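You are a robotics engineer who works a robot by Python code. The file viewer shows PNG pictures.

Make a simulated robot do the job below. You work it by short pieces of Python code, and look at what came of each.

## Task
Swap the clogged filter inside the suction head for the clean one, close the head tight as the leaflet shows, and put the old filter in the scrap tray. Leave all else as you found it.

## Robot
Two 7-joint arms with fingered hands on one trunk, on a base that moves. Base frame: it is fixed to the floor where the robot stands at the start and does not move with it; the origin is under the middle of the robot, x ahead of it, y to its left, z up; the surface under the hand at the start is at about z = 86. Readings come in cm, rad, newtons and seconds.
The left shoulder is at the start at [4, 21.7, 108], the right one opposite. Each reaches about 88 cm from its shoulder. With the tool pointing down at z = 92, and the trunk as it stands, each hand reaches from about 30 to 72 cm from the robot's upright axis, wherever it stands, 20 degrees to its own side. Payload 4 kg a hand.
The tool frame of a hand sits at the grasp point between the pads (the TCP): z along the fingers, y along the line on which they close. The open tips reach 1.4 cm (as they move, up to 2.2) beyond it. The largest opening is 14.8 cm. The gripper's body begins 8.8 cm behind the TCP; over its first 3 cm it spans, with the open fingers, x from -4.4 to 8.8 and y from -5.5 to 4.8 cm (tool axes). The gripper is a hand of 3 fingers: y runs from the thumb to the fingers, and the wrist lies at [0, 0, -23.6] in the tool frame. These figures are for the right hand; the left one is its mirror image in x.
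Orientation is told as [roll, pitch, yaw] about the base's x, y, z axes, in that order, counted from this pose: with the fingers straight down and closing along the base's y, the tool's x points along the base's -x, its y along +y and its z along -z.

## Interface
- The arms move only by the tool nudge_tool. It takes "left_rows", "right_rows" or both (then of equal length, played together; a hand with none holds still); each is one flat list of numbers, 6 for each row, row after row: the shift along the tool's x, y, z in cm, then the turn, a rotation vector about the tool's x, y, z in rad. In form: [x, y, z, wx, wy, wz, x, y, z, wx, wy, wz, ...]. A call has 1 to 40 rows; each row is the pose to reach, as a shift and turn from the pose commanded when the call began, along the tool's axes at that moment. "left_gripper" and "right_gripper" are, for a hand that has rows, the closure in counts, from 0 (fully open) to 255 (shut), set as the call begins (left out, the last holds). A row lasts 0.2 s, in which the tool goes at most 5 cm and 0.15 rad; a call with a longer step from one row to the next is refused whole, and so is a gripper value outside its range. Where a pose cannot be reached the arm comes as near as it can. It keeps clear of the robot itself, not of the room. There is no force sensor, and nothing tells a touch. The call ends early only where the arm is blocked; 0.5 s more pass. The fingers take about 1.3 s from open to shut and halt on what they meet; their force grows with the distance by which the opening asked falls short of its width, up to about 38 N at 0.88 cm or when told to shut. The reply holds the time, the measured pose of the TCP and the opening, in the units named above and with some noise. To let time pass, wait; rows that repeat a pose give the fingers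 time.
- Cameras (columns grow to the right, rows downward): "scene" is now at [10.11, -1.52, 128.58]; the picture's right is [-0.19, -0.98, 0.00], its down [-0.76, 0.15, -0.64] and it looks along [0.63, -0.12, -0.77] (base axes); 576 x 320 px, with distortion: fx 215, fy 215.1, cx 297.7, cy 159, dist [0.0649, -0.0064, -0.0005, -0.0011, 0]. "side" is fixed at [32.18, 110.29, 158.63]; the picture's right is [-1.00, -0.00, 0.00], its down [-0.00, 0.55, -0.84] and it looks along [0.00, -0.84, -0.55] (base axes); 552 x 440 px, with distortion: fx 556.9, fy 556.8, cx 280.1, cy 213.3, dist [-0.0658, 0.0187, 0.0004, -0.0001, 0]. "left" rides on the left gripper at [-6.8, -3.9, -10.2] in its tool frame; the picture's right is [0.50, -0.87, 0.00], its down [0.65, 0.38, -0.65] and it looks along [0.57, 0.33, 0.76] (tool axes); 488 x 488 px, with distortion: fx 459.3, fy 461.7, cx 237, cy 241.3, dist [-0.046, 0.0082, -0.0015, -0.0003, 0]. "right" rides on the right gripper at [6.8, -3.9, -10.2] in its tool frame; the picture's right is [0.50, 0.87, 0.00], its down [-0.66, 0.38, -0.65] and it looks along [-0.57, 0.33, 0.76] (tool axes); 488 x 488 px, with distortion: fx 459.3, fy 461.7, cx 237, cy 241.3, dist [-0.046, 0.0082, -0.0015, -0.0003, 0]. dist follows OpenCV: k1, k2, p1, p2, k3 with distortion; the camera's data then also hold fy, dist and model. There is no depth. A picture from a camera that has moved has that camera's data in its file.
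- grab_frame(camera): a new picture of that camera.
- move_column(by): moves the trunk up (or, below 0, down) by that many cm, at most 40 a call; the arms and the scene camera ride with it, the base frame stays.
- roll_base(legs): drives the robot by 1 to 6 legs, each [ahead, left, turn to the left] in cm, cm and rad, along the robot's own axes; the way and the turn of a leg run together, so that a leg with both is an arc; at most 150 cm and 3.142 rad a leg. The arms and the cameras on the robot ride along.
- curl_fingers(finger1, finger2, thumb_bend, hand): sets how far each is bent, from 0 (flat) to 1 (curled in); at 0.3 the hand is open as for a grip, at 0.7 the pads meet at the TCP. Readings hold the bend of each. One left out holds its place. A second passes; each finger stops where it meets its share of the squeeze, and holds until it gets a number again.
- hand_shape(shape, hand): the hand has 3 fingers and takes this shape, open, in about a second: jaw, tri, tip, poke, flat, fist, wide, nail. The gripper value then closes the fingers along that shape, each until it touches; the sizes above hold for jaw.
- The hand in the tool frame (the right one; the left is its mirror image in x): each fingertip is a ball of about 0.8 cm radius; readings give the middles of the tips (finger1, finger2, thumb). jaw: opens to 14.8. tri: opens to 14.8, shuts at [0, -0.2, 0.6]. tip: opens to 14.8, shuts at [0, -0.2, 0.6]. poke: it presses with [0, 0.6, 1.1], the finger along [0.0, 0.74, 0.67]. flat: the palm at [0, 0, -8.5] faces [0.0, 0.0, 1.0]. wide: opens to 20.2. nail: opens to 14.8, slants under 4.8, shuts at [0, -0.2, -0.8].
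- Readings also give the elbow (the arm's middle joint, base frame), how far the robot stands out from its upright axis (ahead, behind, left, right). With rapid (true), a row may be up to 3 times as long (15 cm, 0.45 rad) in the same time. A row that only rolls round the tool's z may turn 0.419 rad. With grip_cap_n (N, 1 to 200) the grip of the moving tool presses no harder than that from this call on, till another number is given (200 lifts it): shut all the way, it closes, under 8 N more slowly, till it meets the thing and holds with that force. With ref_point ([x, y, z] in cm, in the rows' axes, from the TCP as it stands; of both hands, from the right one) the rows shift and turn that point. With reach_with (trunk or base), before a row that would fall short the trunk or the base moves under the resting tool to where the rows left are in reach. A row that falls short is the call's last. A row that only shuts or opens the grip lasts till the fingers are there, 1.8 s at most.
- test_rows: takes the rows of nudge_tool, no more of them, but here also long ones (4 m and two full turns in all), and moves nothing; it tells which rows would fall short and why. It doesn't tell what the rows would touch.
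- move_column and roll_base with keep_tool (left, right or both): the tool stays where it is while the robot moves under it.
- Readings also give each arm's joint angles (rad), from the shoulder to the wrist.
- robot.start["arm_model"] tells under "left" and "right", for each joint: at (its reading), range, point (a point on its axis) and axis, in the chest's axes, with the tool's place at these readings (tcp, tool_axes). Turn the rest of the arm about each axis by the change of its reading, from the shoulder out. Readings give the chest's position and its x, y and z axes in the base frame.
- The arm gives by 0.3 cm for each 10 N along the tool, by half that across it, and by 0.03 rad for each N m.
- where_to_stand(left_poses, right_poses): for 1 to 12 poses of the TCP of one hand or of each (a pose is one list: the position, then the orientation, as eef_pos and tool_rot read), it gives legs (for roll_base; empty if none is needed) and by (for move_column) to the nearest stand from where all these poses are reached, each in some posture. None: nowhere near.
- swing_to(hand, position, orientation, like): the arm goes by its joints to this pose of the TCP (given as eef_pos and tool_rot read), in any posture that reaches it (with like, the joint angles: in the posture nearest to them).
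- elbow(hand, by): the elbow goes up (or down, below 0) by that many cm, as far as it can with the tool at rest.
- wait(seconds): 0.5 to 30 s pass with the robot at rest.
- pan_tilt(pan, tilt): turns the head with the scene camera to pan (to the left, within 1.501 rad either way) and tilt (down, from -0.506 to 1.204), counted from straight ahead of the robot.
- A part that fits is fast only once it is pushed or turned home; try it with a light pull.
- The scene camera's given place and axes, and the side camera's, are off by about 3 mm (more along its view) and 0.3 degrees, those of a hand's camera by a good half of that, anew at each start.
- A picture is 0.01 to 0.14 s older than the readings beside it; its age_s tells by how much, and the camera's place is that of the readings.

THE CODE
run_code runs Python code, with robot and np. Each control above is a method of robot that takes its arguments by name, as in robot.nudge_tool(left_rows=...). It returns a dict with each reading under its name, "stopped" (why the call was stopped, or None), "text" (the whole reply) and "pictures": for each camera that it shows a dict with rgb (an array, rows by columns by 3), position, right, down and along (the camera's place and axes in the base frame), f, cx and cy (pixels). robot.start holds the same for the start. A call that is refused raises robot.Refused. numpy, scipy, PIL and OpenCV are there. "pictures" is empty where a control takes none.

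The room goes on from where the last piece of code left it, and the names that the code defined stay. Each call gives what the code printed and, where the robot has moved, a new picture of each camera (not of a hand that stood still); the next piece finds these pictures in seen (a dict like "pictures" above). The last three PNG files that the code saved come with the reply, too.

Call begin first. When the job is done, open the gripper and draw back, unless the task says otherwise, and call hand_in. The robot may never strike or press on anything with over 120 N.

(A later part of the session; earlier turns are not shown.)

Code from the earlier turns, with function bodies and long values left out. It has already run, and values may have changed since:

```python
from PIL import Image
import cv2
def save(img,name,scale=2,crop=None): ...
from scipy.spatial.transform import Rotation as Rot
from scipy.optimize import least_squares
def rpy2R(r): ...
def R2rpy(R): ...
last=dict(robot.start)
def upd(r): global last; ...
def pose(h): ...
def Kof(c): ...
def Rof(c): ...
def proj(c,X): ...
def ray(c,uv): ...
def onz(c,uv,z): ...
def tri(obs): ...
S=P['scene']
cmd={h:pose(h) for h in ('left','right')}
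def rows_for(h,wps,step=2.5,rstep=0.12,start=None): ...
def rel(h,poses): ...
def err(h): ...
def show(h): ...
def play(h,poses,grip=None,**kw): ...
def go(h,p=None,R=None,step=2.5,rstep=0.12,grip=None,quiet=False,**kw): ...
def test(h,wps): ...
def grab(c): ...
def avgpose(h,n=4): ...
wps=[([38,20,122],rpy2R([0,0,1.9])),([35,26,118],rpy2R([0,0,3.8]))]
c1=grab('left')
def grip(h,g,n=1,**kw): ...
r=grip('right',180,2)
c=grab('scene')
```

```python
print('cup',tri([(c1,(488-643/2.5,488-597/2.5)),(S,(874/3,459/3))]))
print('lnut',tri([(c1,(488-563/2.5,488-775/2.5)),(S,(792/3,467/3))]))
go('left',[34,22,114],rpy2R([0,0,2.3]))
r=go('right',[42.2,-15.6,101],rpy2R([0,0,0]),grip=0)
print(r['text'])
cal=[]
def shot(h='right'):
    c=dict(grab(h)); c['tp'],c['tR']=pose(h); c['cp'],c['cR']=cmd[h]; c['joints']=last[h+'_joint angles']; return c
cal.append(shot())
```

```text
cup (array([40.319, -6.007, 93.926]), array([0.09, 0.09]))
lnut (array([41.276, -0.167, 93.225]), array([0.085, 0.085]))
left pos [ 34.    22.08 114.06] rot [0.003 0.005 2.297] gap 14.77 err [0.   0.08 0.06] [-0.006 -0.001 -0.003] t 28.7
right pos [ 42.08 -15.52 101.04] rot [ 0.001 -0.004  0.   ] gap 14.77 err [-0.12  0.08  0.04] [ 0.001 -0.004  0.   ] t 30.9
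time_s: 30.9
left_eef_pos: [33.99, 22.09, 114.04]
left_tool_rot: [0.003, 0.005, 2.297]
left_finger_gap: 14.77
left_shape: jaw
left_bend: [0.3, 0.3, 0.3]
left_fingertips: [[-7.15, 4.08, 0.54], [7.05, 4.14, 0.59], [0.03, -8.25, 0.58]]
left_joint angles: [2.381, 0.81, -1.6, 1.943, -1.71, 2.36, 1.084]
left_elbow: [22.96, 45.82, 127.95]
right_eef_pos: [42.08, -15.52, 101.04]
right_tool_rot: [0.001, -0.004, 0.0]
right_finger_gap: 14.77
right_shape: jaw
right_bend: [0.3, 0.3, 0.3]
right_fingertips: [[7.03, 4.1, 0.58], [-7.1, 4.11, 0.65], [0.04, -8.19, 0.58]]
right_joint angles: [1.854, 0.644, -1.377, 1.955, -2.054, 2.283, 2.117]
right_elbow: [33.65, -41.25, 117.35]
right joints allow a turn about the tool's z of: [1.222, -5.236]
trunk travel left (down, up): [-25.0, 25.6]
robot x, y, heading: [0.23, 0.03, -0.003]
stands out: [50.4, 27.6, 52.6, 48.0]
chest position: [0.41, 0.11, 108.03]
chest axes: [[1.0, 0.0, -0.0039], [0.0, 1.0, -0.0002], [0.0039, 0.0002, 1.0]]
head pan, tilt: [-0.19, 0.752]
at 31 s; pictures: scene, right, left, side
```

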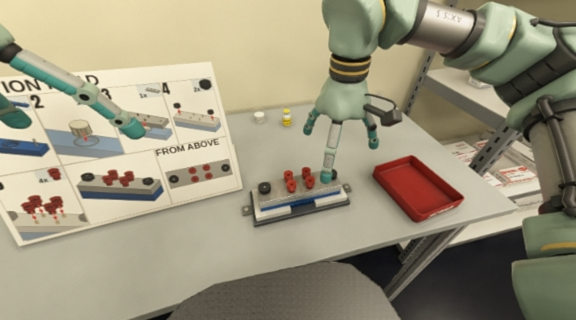

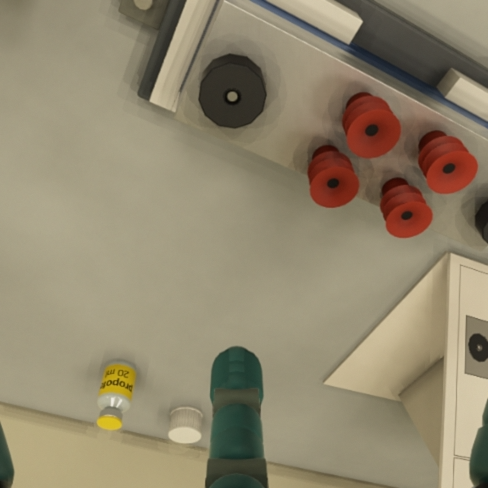

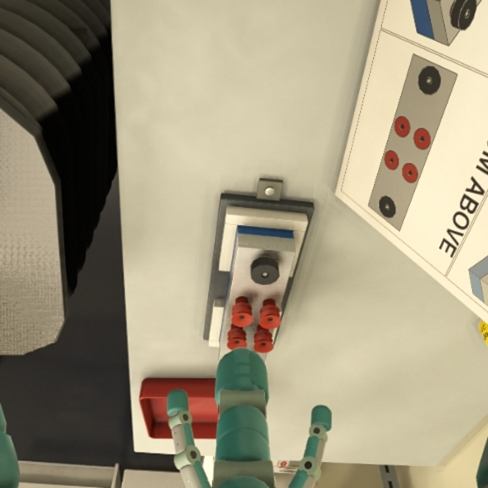

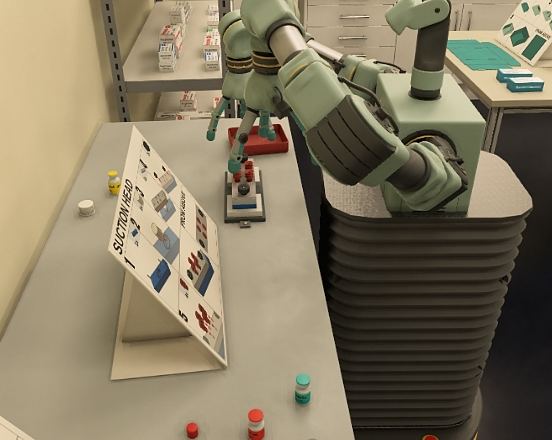

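```python
def Y(y): return rpy2R([0,0,y])
cur_yaw={'right':0.0}
def goy(p,yaw,h='right',step=2.5,rstep=0.13,grip=None,quiet=True,**kw):
    # straight move with unwrapped yaw
    p0=cmd[h][0]; y0=cur_yaw[h]; p=p0 if p is None else np.array(p,float)
    n=max(1,int(np.ceil(abs(yaw-y0)/1.5)))
    wps=[(p0+(p-p0)*i/n,Y(y0+(yaw-y0)*i/n)) for i in range(1,n+1)]
    r=play(h,rows_for(h,wps,step,rstep),grip,**kw)
    if r.get('stopped'):
        yy=last[h+'_tool_rot'][2]; print('stopped at yaw',yy)
        cur_yaw[h]=yy+2*np.pi*np.round(((y0+yaw)/2-yy)/(2*np.pi))
    else: cur_yaw[h]=yaw
    if not quiet: show(h)
    return r
for y in np.arange(-0.6,4.81,0.6):
    goy([42.2,-15.6,98],y,quiet=False); cal.append(shot()); print(last['right_joint angles'])
def sheet(ims,name,cols=4,size=None):
    ims=[np.array(i) for i in ims]
    if size: ims=[cv2.resize(i,size,interpolation=cv2.INTER_CUBIC) for i in ims]
    while len(ims)%cols: ims.append(np.zeros_like(ims[0]))
    Image.fromarray(np.vstack([np.hstack(ims[i:i+cols]) for i in range(0,len(ims),cols)])).save(name)
sheet([c['rgb'] for c in cal],'a.png')
```

```text
right pos [ 42.02 -15.55  98.22] rot [-0.003 -0.004 -0.599] gap 14.77 err [-0.18  0.05  0.22] [-0.005 -0.002  0.001] t 32.3
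[1.731, 0.644, -1.307, 2.0, -2.168, 2.335, 2.714]
right pos [ 42.04 -15.54  98.22] rot [-0.004  0.     0.   ] gap 14.77 err [-0.16  0.06  0.22] [-0.004 -0.    -0.   ] t 33.8
[1.789, 0.654, -1.388, 1.997, -2.08, 2.234, 2.162]
right pos [ 42.04 -15.57  98.22] rot [0.001 0.002 0.603] gap 14.77 err [-0.16  0.03  0.22] [-0.     0.002  0.003] t 35.2
[1.841, 0.663, -1.459, 1.997, -2.007, 2.149, 1.593]
right pos [ 42.05 -15.51  98.26] rot [0.003 0.002 1.2  ] gap 14.77 err [-0.15  0.09  0.26] [-0.001  0.004 -0.   ] t 36.7
[1.89, 0.663, -1.525, 1.995, -1.946, 2.079, 1.021]
right pos [ 42.07 -15.5   98.18] rot [0.001 0.002 1.801] gap 14.77 err [-0.13  0.1   0.18] [-0.002  0.001  0.001] t 38.1
[1.932, 0.663, -1.585, 1.997, -1.899, 2.016, 0.443]
right pos [ 41.93 -15.57  98.06] rot [0.004 0.001 2.402] gap 14.77 err [-0.27  0.03  0.06] [-0.004  0.002  0.002] t 39.6
[1.972, 0.66, -1.637, 1.995, -1.857, 1.967, -0.145]
right pos [ 41.92 -15.59  98.08] rot [ 0.003 -0.001  3.002] gap 14.77 err [-0.28  0.01  0.08] [-0.003  0.001  0.002] t 41.0
[2.005, 0.658, -1.682, 1.995, -1.82, 1.922, -0.733]
right pos [ 42.04 -15.47  98.05] rot [ 0.004 -0.002 -2.68 ] gap 14.77 err [-0.16  0.13  0.05] [-0.004  0.     0.003] t 42.5
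[2.035, 0.656, -1.721, 1.995, -1.789, 1.885, -1.326]
right pos [ 42.01 -15.46  98.  ] rot [ 0.001  0.001 -2.084] gap 14.77 err [-0.19  0.14  0.  ] [ 0.    -0.001 -0.001] t 44.8
[2.058, 0.658, -1.752, 2.002, -1.763, 1.847, -1.913]
right pos [ 41.99 -15.49  98.06] rot [-0.002  0.    -1.479] gap 14.77 err [-0.21  0.11  0.06] [-0.     0.002  0.004] t 46.2
[2.08, 0.654, -1.784, 1.998, -1.737, 1.82, -2.519]
at 46 s; pictures: scene, right, side, a.png
```

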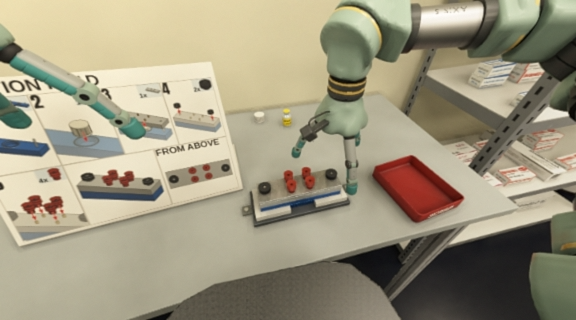

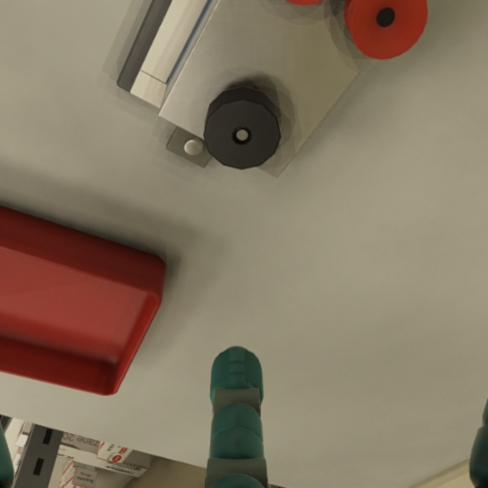

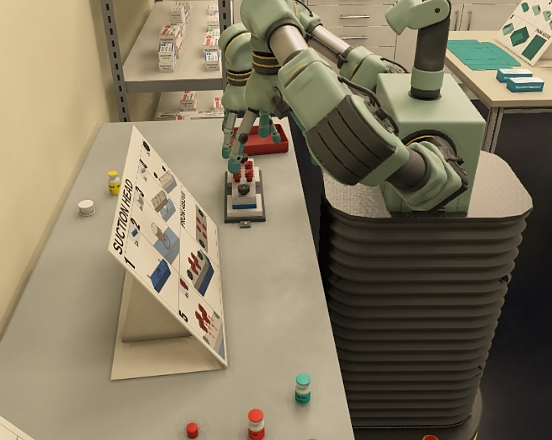

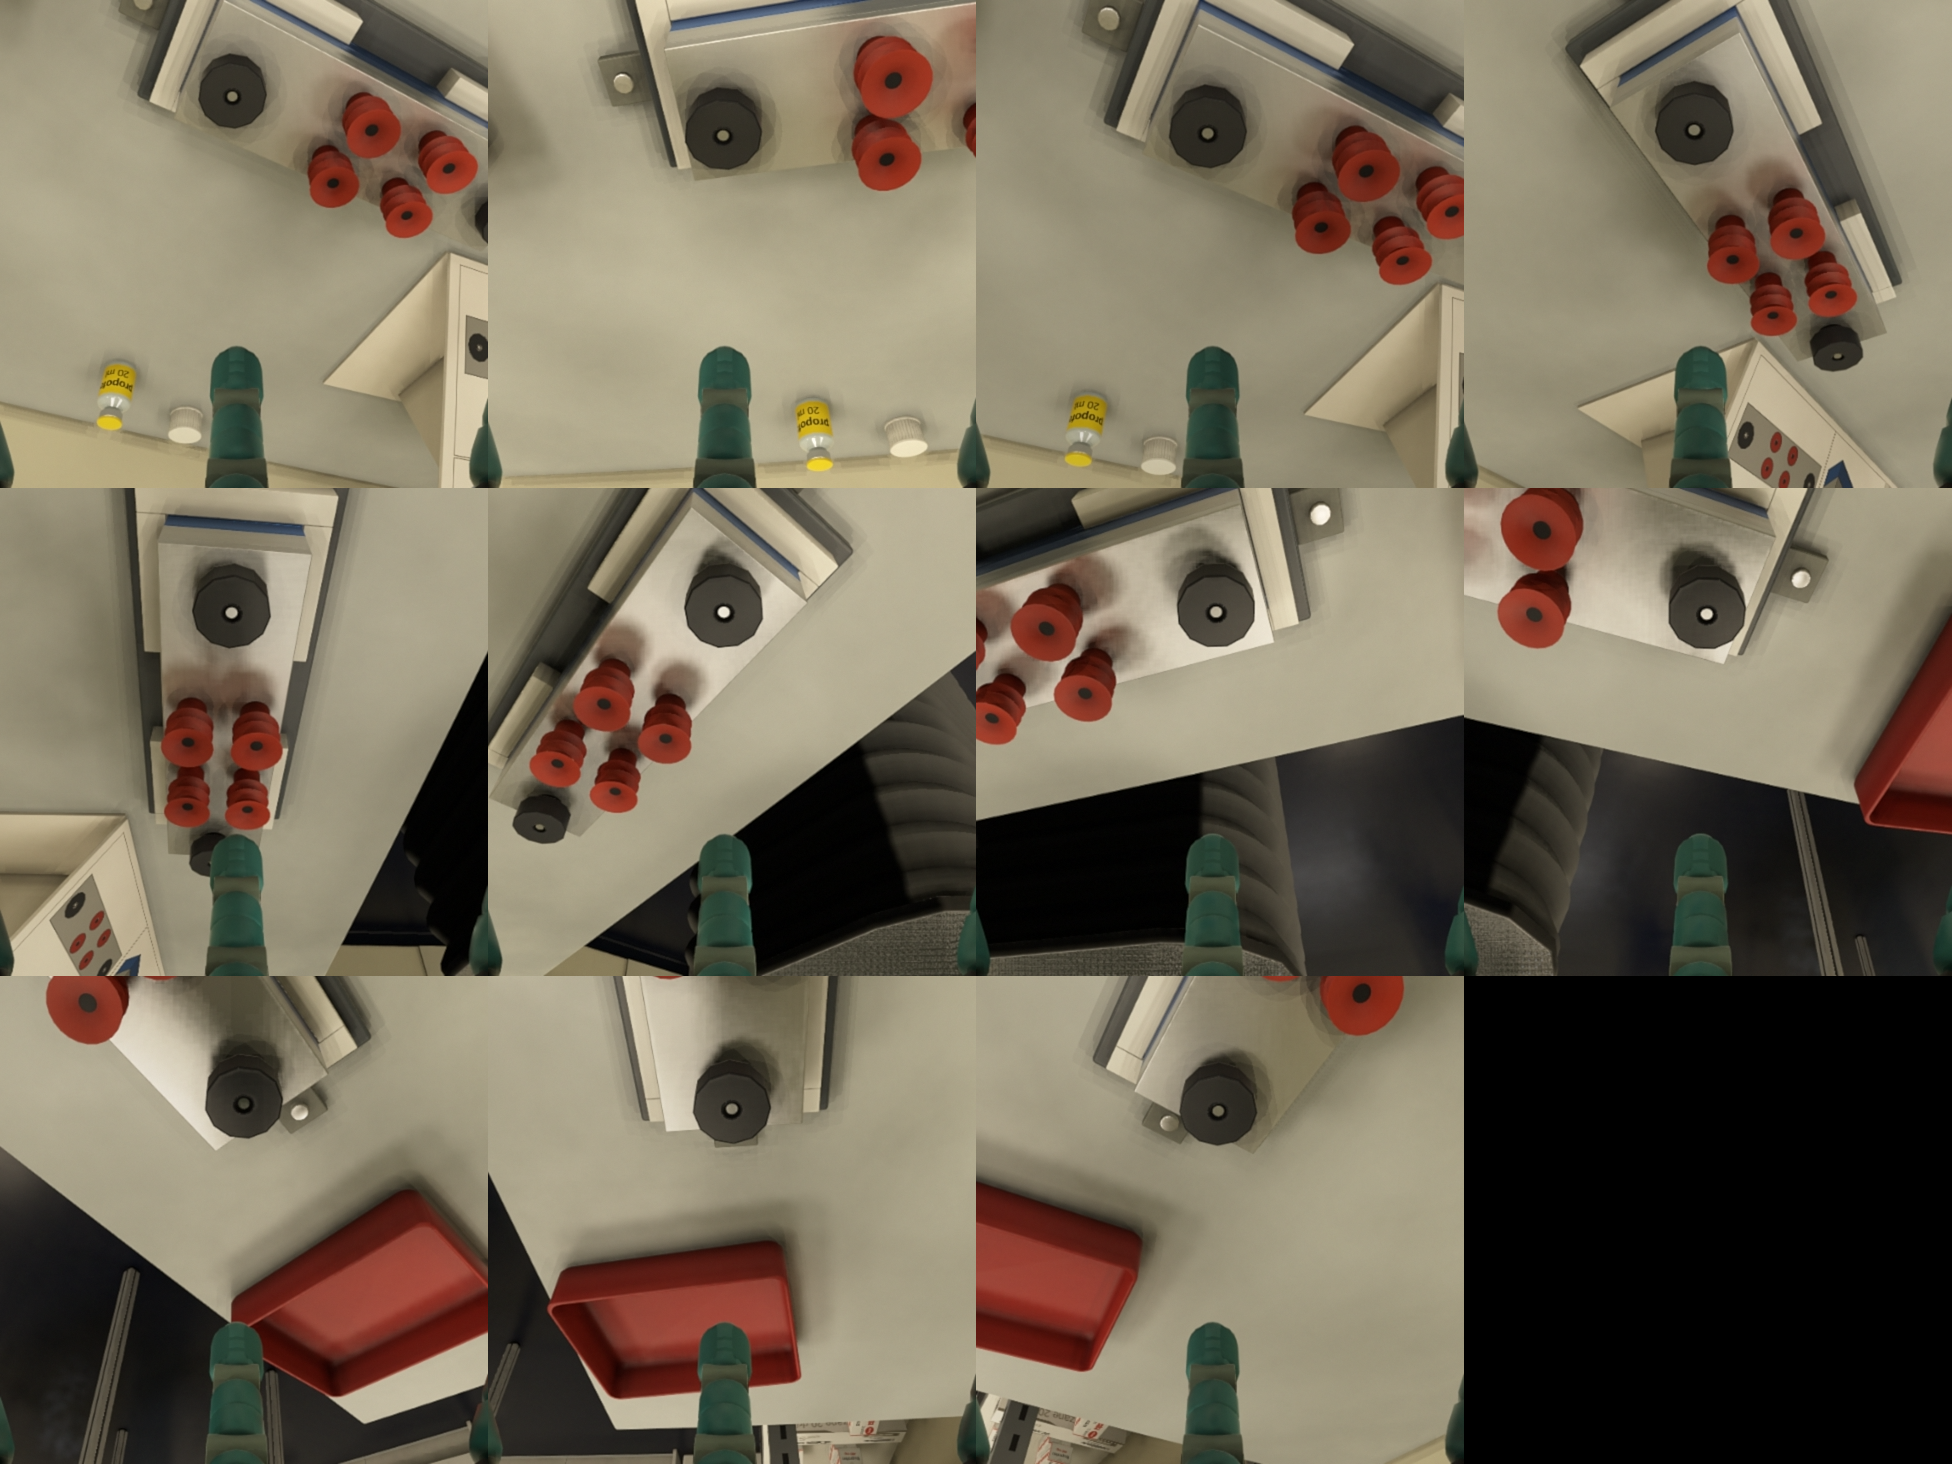

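```python
go('left',[33,34,117],rpy2R([0,0,2.3]))
n0=len(cal)
for p,y in [([41.6,-7.8,99],4.2),([41.1,-0.1,98],4.5),([41.1,-0.1,98],3.6),([41.1,-0.1,98],2.7),([41.1,-0.1,98],1.8),([41.1,-0.1,98],0.9),([41.1,-0.1,98],0),([41.1,-0.1,98],-0.6),([45,-7.8,103],-0.6),([41.6,-7.8,103],1.0),([38,-7.8,101],2.6)]:
    goy(p,y,quiet=False); cal.append(shot()); print(last['right_joint angles'])
# tilted views
for p,rp in [([41.6,-8,101],[0.3,0,2.6]),([41.6,-8,101],[-0.3,0,2.6]),([41.6,-8,101],[0,0.3,1.0]),([41.6,-8,101],[0,-0.3,1.0]),([41.6,-8,101],[0,0,1.0])]:
    go('right',p,rpy2R(rp)); cal.append(shot())
cur_yaw['right']=1.0
sheet([c['rgb'] for c in cal[n0:]],'a.png')
```

```text
left pos [ 32.86  34.21 117.01] rot [0.003 0.005 2.297] gap 14.77 err [-0.14  0.21  0.01] [-0.006 -0.001 -0.003] t 48.2
right pos [41.2  -7.76 99.25] rot [ 0.001 -0.002 -2.083] gap 14.77 err [-0.4   0.04  0.25] [-0.002  0.     0.   ] t 49.8
[2.039, 0.454, -1.684, 1.932, -1.728, 1.838, -1.766]
right pos [40.83 -0.02 98.2 ] rot [ 0.003 -0.004 -1.787] gap 14.77 err [-0.27  0.08  0.2 ] [-0.005 -0.002 -0.004] t 51.2
[2.011, 0.25, -1.665, 1.829, -1.719, 1.794, -1.946]
right pos [41.02 -0.02 98.15] rot [ 0.003 -0.003 -2.681] gap 14.77 err [-0.08  0.08  0.15] [-0.004  0.001  0.002] t 53.1
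[1.983, 0.251, -1.634, 1.826, -1.756, 1.834, -1.061]
right pos [41.02  0.02 98.12] rot [ 0.007 -0.001  2.7  ] gap 14.77 err [-0.08  0.12  0.12] [-0.006  0.004  0.   ] t 55.0
[1.95, 0.251, -1.592, 1.824, -1.801, 1.887, -0.169]
right pos [40.99 -0.04 98.11] rot [0.001 0.001 1.805] gap 14.77 err [-0.11  0.06  0.11] [-0.001  0.001  0.005] t 56.9
[1.897, 0.255, -1.522, 1.831, -1.883, 1.972, 0.71]
right pos [40.99 -0.03 98.11] rot [-0.003  0.002  0.898] gap 14.77 err [-0.11  0.07  0.11] [-0.003 -0.001 -0.002] t 58.8
[1.829, 0.248, -1.44, 1.831, -1.99, 2.086, 1.58]
right pos [40.97  0.02 98.18] rot [-0.002 -0.002 -0.003] gap 14.77 err [-0.13  0.12  0.18] [-0.002 -0.002 -0.003] t 60.7
[1.765, 0.236, -1.354, 1.831, -2.105, 2.211, 2.431]
right pos [41.02 -0.06 98.17] rot [ 0.    -0.003 -0.601] gap 14.77 err [-0.08  0.04  0.17] [-0.002 -0.002 -0.001] t 62.3
[1.717, 0.227, -1.293, 1.831, -2.201, 2.313, 2.976]
right pos [ 44.85  -7.86 103.15] rot [ 0.001  0.001 -0.6  ] gap 14.77 err [-0.15 -0.06  0.15] [ 0.001  0.    -0.   ] t 63.8
[1.836, 0.407, -1.325, 1.742, -2.152, 2.372, 2.69]
right pos [ 41.43  -7.91 103.16] rot [-0.003  0.006  1.002] gap 14.77 err [-0.17 -0.11  0.16] [-0.007  0.001  0.002] t 67.0
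[1.955, 0.443, -1.456, 1.864, -1.904, 2.152, 1.295]
right pos [ 37.61  -7.63 101.23] rot [-0.001 -0.002  2.603] gap 14.77 err [-0.39  0.17  0.23] [0.002 0.001 0.003] t 70.2
[1.997, 0.473, -1.522, 2.032, -1.773, 1.97, -0.101]
right pos [ 41.36  -7.87 101.1 ] rot [ 0.298 -0.004  2.605] gap 14.77 err [-0.24  0.13  0.1 ] [0.004 0.002 0.005] t 71.3
right pos [ 41.36  -7.9  101.1 ] rot [-0.297  0.006  2.603] gap 14.77 err [-0.24  0.1   0.1 ] [-0.006 -0.004  0.003] t 73.0
right pos [ 41.37  -7.87 101.06] rot [-0.003  0.298  0.999] gap 14.77 err [-0.23  0.13  0.06] [ 0.    -0.003 -0.   ] t 76.5
right pos [ 41.33  -7.85 101.25] rot [ 0.001 -0.299  1.   ] gap 14.77 err [-0.27  0.15  0.25] [-0.     0.001  0.   ] t 78.2
right pos [ 41.33  -7.86 101.23] rot [-0.002 -0.001  1.001] gap 14.77 err [-0.27  0.14  0.23] [-0.    -0.002  0.001] t 79.4
at 79 s; pictures: scene, right, left, side, a.png
```

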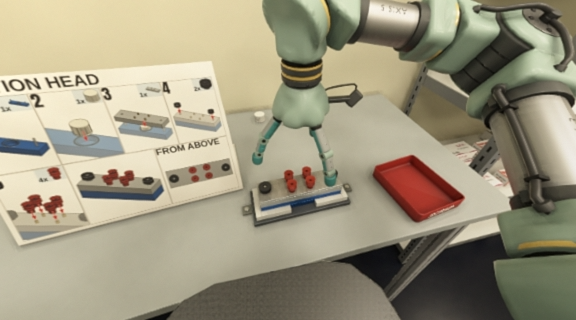

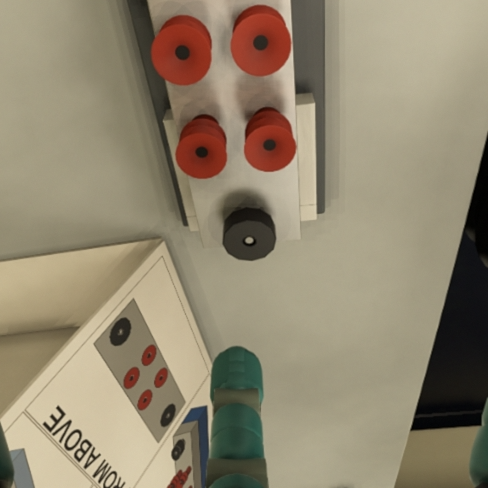

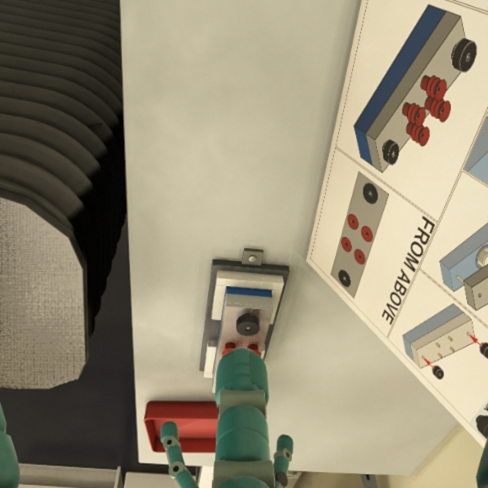

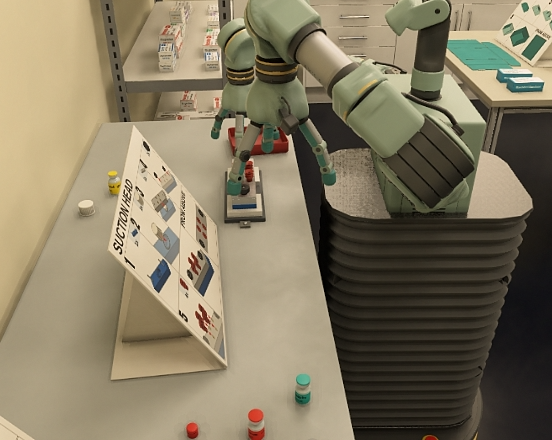

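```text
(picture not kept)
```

```python
from scipy import ndimage as ndi
def blob(c,uv,kind,win=22,rad=None):
    im=c['rgb'].astype(float); H,W=im.shape[:2]
    u,v=int(round(uv[0])),int(round(uv[1]))
    if not(10<u<W-10 and 10<v<H-10): return None
    x0,y0=max(0,u-win),max(0,v-win); sub=im[y0:v+win+1,x0:u+win+1]
    if kind=='cup': g=-(sub[...,0]-0.3*sub[...,1])
    else: g=sub.mean(2)
    s=rad/1.4
    L=-ndi.gaussian_laplace(g,s,mode='nearest')*s*s
    yy,xx=np.mgrid[:g.shape[0],:g.shape[1]]
    L[(xx+x0-uv[0])**2+(yy+y0-uv[1])**2>(win-8)**2]=-1e9
    j,i=np.unravel_index(L.argmax(),L.shape)
    if L.max()<8: return None
    d=np.hypot(xx-i,yy-j)
    inn=np.median(g[d<rad*0.5]); out=np.median(g[(d>rad*1.25)&(d<rad*1.6)])
    w=np.clip(((g-out)/(inn-out)-0.3)/0.4,0,1)*(d<rad*1.5)
    if w.sum()<3: return None
    return np.array([(w*xx).sum()/w.sum()+x0,(w*yy).sum()/w.sum()+y0])
F={'sR':[42.3,-15.6,93.2],'sL':[41.2,-0.15,93.2],'c1':[40.3,-5.9,94],'c2':[42.9,-5.7,94],'c3':[40.6,-10.1,94],'c4':[43.2,-9.9,94],'bR':[42.7,-20.5,86.5],'bL':[40.8,4.7,86.5]}
F={k:np.array(v,float) for k,v in F.items()}
corr={'right':np.zeros(6),'left':np.zeros(6)}
def fix(c,x):
    R=Rof(c); R2=Rot.from_rotvec(x[3:]).as_matrix()@R
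    d=dict(c); d['position']=np.array(c['position'])+R.T@x[:3]; d['right'],d['down'],d['along']=R2; return d
def detect(cal,F,x,win=22):
    obs=[]
    for i,c in enumerate(cal):
        cf=fix(c,x)
        for k,X in F.items():
            dist=np.linalg.norm(X-cf['position'])
            if (X-cf['position'])@cf['along']<3: continue
            uv=proj(cf,X)[0]
            if uv[1]>335 and 200<uv[0]<275: continue
            if k[0]=='b':
                # skip when hidden by head
                o=cf['position']; q=o+(X-o)*(o[2]-91.3)/(o[2]-X[2]); q2=o+(X-o)*(o[2]-93)/(o[2]-X[2])
                if (abs(q[0]-41.7)<4.2 and -18.3<q[1]<2.6) or min(np.linalg.norm(q2[:2]-F[s][:2]) for s in('sR','sL'))<2.0: continue
            rad={'s':0.2,'c':0.27,'b':0.45}[k[0]]*460/dist
            b=blob(c,uv,'cup' if k[0]=='c' else 'st',win,rad)
            if b is not None: obs.append((i,k,b))
    return obs
def ba(cal,obs,F,x0):
    ks=list(F)
    def res(v):
        cs=[fix(c,v[:6]) for c in cal]; out=[]
        for i,k,b in obs:
            j=6+3*ks.index(k); out+=list(proj(cs[i],v[j:j+3])[0]-b)
        return np.r_[out,v[:3]/0.2*0.5,v[3:6]/0.004*0.5]
    s=least_squares(res,np.r_[x0,np.concatenate([F[k] for k in ks])],loss='soft_l1',f_scale=1.0,x_scale='jac')
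    r=res(s.x)[:-6].reshape(-1,2)
    return s.x[:6],{k:s.x[6+3*j:9+3*j] for j,k in enumerate(ks)},r
x=np.zeros(6)
for it in range(2):
    obs=detect(cal,F,x,26 if it==0 else 16); x,F,r_=ba(cal,obs,F,x)
    print(len(obs),x[:3],x[3:]*1000,np.median(np.linalg.norm(r_,axis=1)),np.sqrt((r_**2).mean()))
for k in F: print(k,F[k])
for i in range(len(cal)):
    m=[j for j,o in enumerate(obs) if o[0]==i]; print(i,len(m),r_[m].mean(0),r_[m].std(0))
for c in cal[:5]:
    print(c['tR'].T@(c['position']-c['tp']), (Rof(c)@c['tR'])[2])
corr['right']=x
```

```text
112 [0.095 0.086 0.067] [4.111 2.543 3.152] 1.3605796754900519 1.503735841598428
114 [0.088 0.088 0.066] [4.05  2.154 2.961] 1.4034058632126576 1.5274494474657774
sR [ 42.304 -15.673  93.557]
sL [41.092 -0.144 93.509]
c1 [40.097 -5.928 94.154]
c2 [42.988 -5.71  94.16 ]
c3 [ 40.418 -10.111  94.183]
c4 [43.306 -9.889 94.182]
bR [ 42.65  -20.509  87.199]
bL [40.747  4.688 87.142]
0 5 [-0.683 -0.37 ] [0.37  0.141]
1 4 [-0.27   0.294] [0.245 0.124]
2 6 [ 0.122 -0.657] [0.647 0.522]
3 6 [-0.279 -0.721] [0.253 0.111]
4 5 [0.301 0.559] [0.161 0.443]
5 6 [-1.351  0.529] [0.394 0.547]
6 5 [-0.683 -2.422] [0.221 1.226]
7 4 [0.521 0.543] [0.396 0.6  ]
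8 2 [-0.088 -0.69 ] [0.472 0.505]
9 1 [-0.372  3.771] [0. 0.]
10 3 [ 3.545 -1.454] [0.977 0.837]
11 5 [0.442 1.222] [0.203 0.364]
12 6 [ 0.85  -0.012] [0.125 0.242]
13 6 [ 0.6   -0.423] [0.264 0.383]
14 4 [-1.513  0.088] [0.574 0.302]
15 3 [1.235 0.196] [0.45  0.013]
16 1 [-1.618  0.295] [0. 0.]
17 4 [0.154 2.319] [0.162 0.519]
18 4 [-2.392 -3.038] [0.586 1.158]
19 3 [ 0.952 -1.664] [0.178 0.067]
20 5 [-1.223  3.576] [0.123 0.831]
21 3 [-0.244  0.181] [0.241 0.257]
22 5 [-0.631  1.262] [0.129 0.4  ]
23 5 [4.517 0.952] [0.31  0.287]
24 5 [ 0.27  -2.556] [0.128 0.065]
25 3 [-0.715  1.321] [0.274 0.241]
26 5 [ 1.211 -1.248] [0.262 0.495]
[  6.709  -3.85  -10.311] [-0.566  0.325  0.757]
[  6.676  -3.902 -10.155] [-0.565  0.328  0.757]
[  6.61   -3.87  -10.035] [-0.566  0.327  0.756]
[  6.697  -3.903 -10.111] [-0.568  0.326  0.756]
[  6.748  -3.969 -10.118] [-0.566  0.325  0.757]
at 79 s; pictures: none, as the robot has not moved
```

```python
mp=np.mean([c['tR'].T@(c['position']-c['tp']) for c in cal],0); mR=Rot.from_matrix(np.array([Rof(c)@c['tR'] for c in cal])).mean().as_matrix()
print(mp,np.std([c['tR'].T@(c['position']-c['tp']) for c in cal],0)); print(mR)
print(np.std([Rot.from_matrix(Rof(c)@c['tR']@mR.T).as_rotvec() for c in cal],0)*1000)
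def fromtool(c,p,R):
    d=dict(c); d['position']=p+R@mp; d['right'],d['down'],d['along']=mR@R.T; return d
for name,cc in (('tool',[fromtool(c,c['tp'],c['tR']) for c in cal]),('cmd',[fromtool(c,c['cp'],c['cR']) for c in cal]),('cam',cal)):
    x2,F2,r2=ba(cc,obs,F,x); print(name,x2[:3],x2[3:]*1000,np.sqrt((r2**2).mean()),F2['sR'],F2['sL'])
i=4
save(cal[4]['rgb'],'a.png',5,(120,0,350,220))
save(cal[12]['rgb'],'b.png',3,(60,0,420,420))
save(cal[23]['rgb'],'c.png',3,(0,0,488,220))
print(cal[3].keys())
```

```text
[  6.775  -3.921 -10.241] [0.097 0.084 0.099]
[[ 0.5    0.866 -0.   ]
 [-0.655  0.378 -0.654]
 [-0.566  0.327  0.757]]
[1.19  1.337 1.091]
tool [0.06  0.094 0.142] [ 0.203  3.215 -6.341] 1.7914421998592345 [ 42.244 -15.636  93.429] [41.145 -0.109 93.436]
cmd [-0.017  0.046  0.109] [ 6.069 -0.849 -2.159] 1.044850447033619 [ 42.426 -15.708  93.349] [41.278 -0.174 93.358]
cam [0.088 0.088 0.066] [4.05  2.154 2.961] 1.5274493676804421 [ 42.304 -15.673  93.557] [41.092 -0.144 93.509]
dict_keys(['position', 'right', 'down', 'along', 'f', 'cx', 'cy', 'fy', 'dist', 'model', 'age_s', 'rgb', 'tp', 'tR', 'cp', 'cR', 'joints'])
at 79 s; pictures: a.png, b.png, c.png
```

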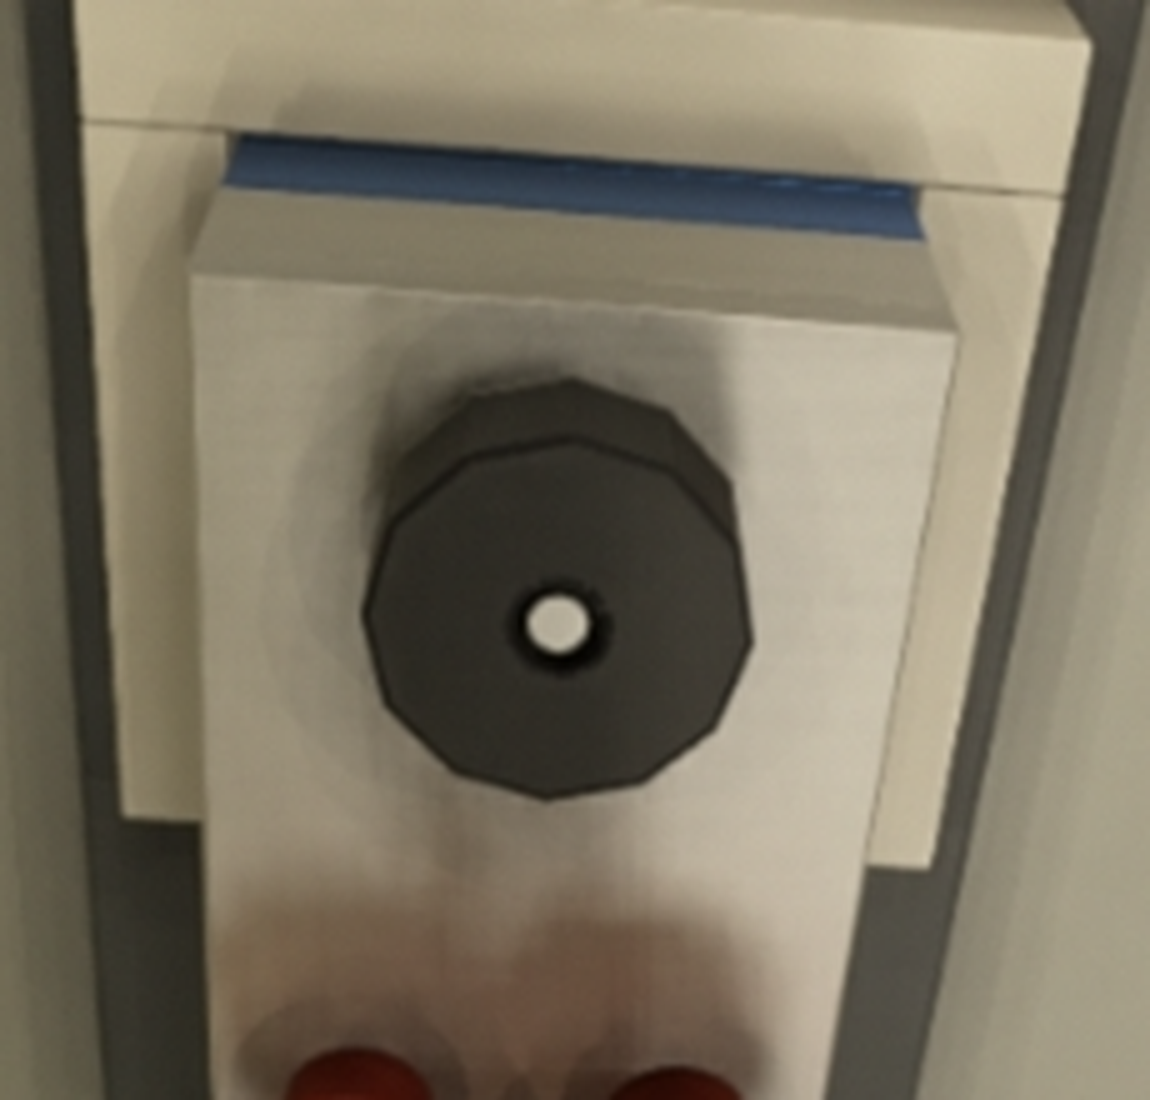

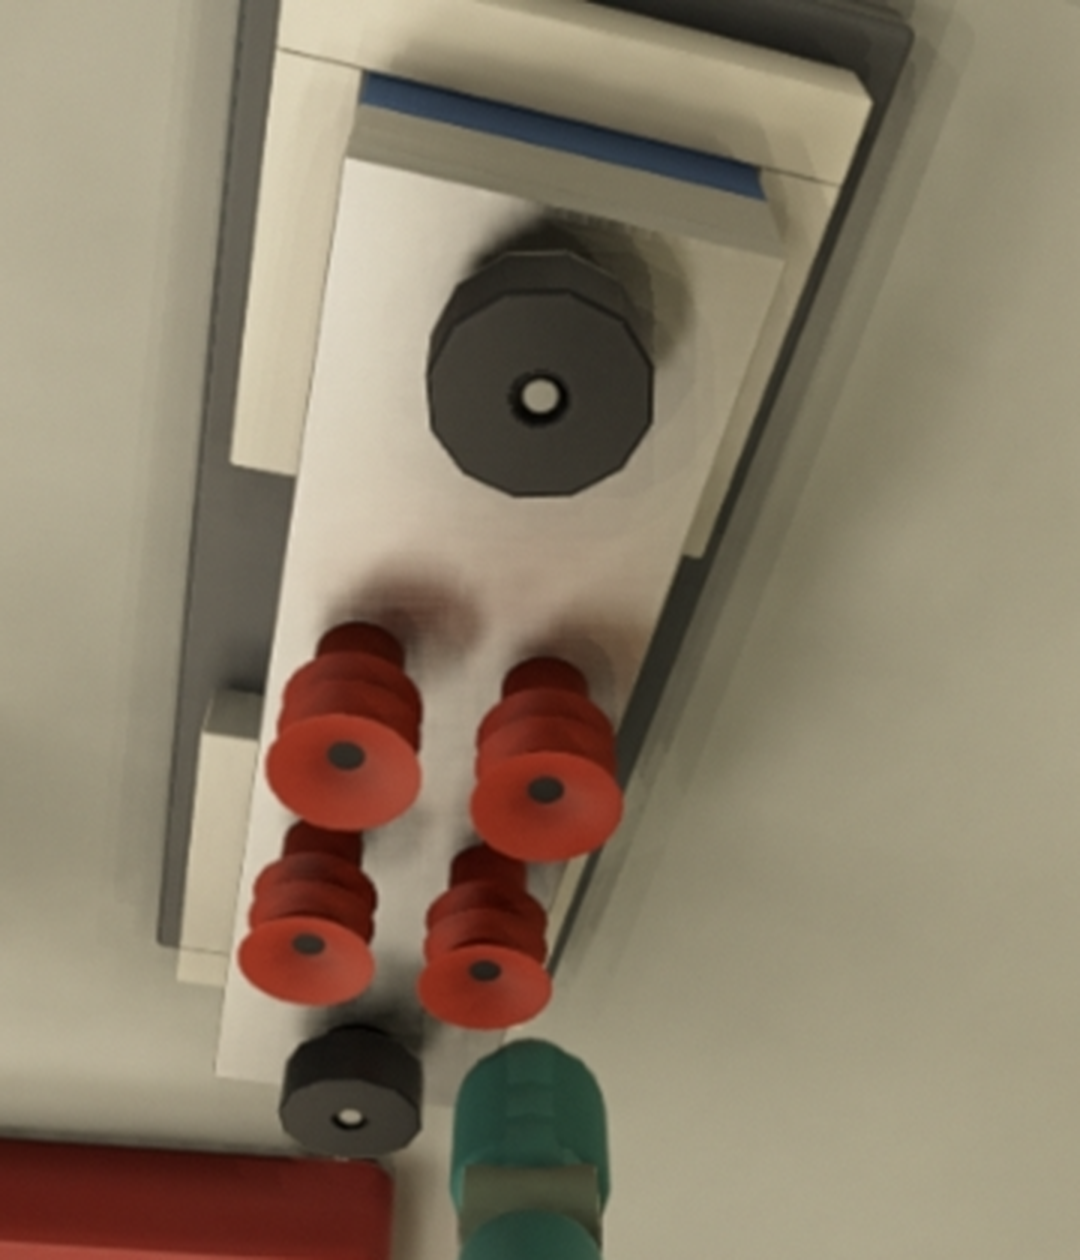

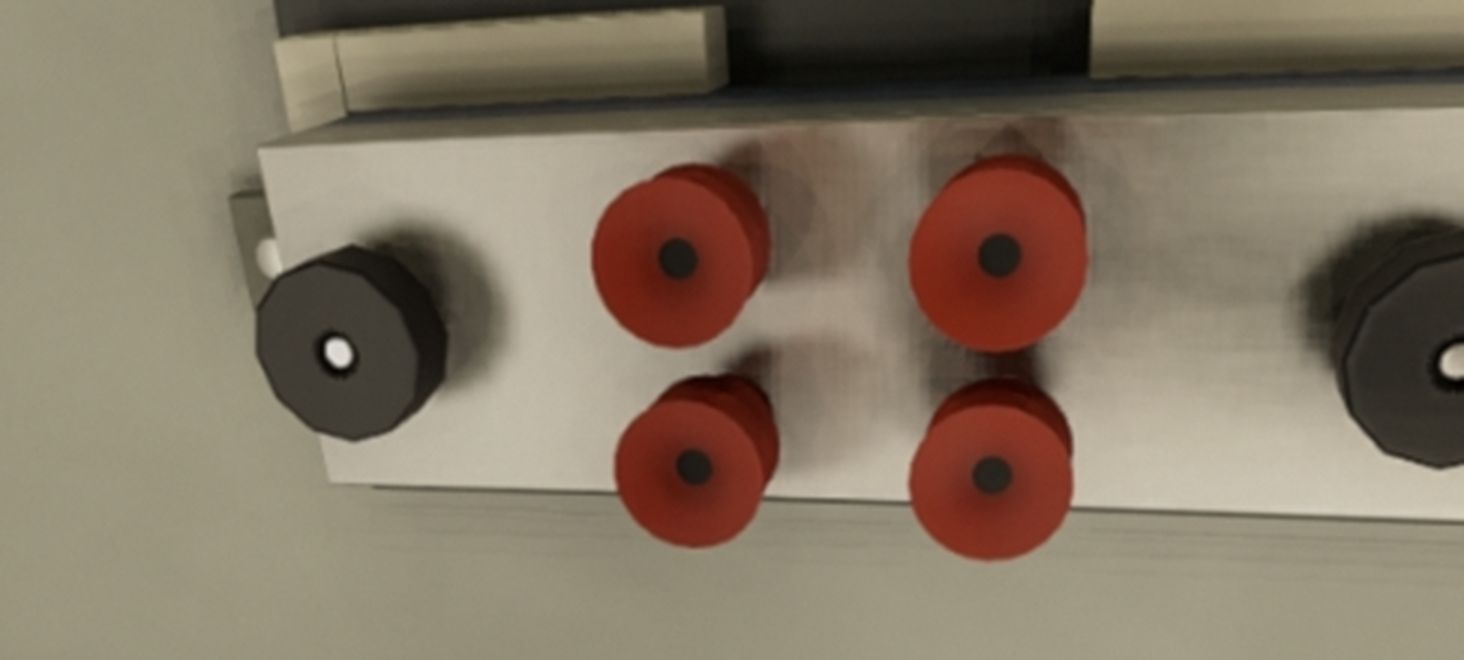

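```python
cc=[fromtool(c,c['cp'],c['cR']) for c in cal]
xr,F,r2=ba(cc,obs,F,x); print(xr, {k:v for k,v in F.items()})
def CAM(c): return fix(fromtool(c,c['cp'],c['cR']),xr)
def refine(cf,pts,uvs,sp=0.08,sr=0.003):
    def res(v): return np.r_[(proj(fix(cf,v),pts)-uvs).ravel()/0.3,v[:3]/sp,v[3:]/sr]
    s=least_squares(res,np.zeros(6),x_scale=[1,1,1,.02,.02,.02]); return fix(cf,s.x)
CC=[]
for i,c in enumerate(cal):
    o=[(F[k],b) for j,k,b in obs if j==i]
    CC.append(refine(CAM(c),np.array([a for a,b in o]),np.array([b for a,b in o])))
def px(u,v,scale,crop): return np.array([(u+0.5)/scale-0.5+crop[0],(v+0.5)/scale-0.5+crop[1]])
A=lambda u,v:(CC[4],px(u,v,5,(120,0))); B=lambda u,v:(CC[12],px(u,v,3,(60,0))); C_=lambda u,v:(CC[23],px(u,v,3,(0,0)))
mid=(F['sR']+F['sL'])/2; eu=F['sL']-F['sR']; eu[2]=0; L=np.linalg.norm(eu); eu/=L; ev=np.array([eu[1],-eu[0],0])
print('mid',mid,'L',L,'ang',np.arctan2(-eu[0],eu[1]))
def loc(X): d=X-mid; return np.array([d@eu,d@ev,X[2]])
X,e=tri([A(958,331),B(217,1076)]); print('top corner R near',loc(X),e)
X,e=tri([B(346,157),C_(330,482)]); print('top corner L near',loc(X),e)
X,e=tri([B(784,258),C_(258,149)]); print('top corner L far',loc(X),e)
zt=X[2]
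print('R far',loc(onz(*A(192,274),zt)))
def vert(o,xy):
    oo,d=ray(*o); t=((xy-oo[:2])@d[:2])/(d[:2]@d[:2]); return oo+t*d
Xc=onz(*A(958,331),zt)
print('plate bottom',vert(A(924,240),Xc[:2]),'jig top',vert(A(915,186),Xc[:2]))
for z in (93.2,93.3,93.4):
    pts=np.array([onz(*A(*p),z) for p in [(572,437),(670,468),(738,545),(752,640),(716,727),(642,783),(546,799),(455,772),(386,706),(363,616),(391,527),(468,462)]])
    print(z,pts.mean(0),np.linalg.norm(pts-pts.mean(0),axis=1))
    print(vert(A(573,378),pts[0,:2]))
```

```text
[-0.017  0.046  0.109  0.006 -0.001 -0.002] {'sR': array([ 42.426, -15.708,  93.349]), 'sL': array([41.278, -0.174, 93.358]), 'c1': array([40.253, -5.959, 93.999]), 'c2': array([43.145, -5.747, 94.009]), 'c3': array([ 40.563, -10.137,  93.998]), 'c4': array([43.45 , -9.924, 94.018]), 'bR': array([ 42.745, -20.552,  86.917]), 'bL': array([40.883,  4.708, 86.849])}
mid [41.852 -7.941 93.353] L 15.576644171799503 ang 0.07377966525913794
top corner R near [-9.479 -2.704 91.762] [0.04 0.04]
top corner L near [ 9.445 -2.756 91.762] [0.016 0.016]
top corner L far [ 9.461  2.709 91.705] [0.014 0.014]
R far [-9.449  2.727 91.705]
plate bottom [ 39.818 -17.567  89.739] jig top [ 39.758 -17.606  88.504]
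93.2 [ 42.413 -15.596  93.2  ] [1.405 1.412 1.403 1.387 1.396 1.399 1.396 1.398 1.403 1.388 1.38  1.367]
[ 42.515 -16.997  92.165]
93.3 [ 42.419 -15.646  93.3  ] [1.395 1.402 1.394 1.378 1.386 1.39  1.387 1.389 1.393 1.379 1.371 1.358]
[ 42.521 -17.038  92.272]
93.4 [ 42.426 -15.697  93.4  ] [1.386 1.393 1.384 1.369 1.377 1.38  1.378 1.379 1.384 1.37  1.361 1.349]
[ 42.527 -17.079  92.379]
at 79 s; pictures: none, as the robot has not moved
```

```python
sR=F['sR'].copy(); sL=F['sL'].copy()
def P3(s,z): return np.array([s[0],s[1],z])
goy(P3(sR,98),-0.188,grip=180)
grip('right',180,2)
goy(P3(sR,95.3),-0.188,step=1); c_a=shot()
goy(P3(sR,93.55),-0.188,step=0.5,quiet=False); c_b=shot()
sheet([c_a['rgb'],c_b['rgb']],'a.png',2,(976,976))
```

```text
right pos [ 42.2  -15.67  93.71] rot [-0.004  0.    -0.187] gap 4.44 err [-0.226  0.038  0.16 ] [-0.004  0.001  0.001] t 84.8
at 85 s; pictures: scene, right, side, a.png
```

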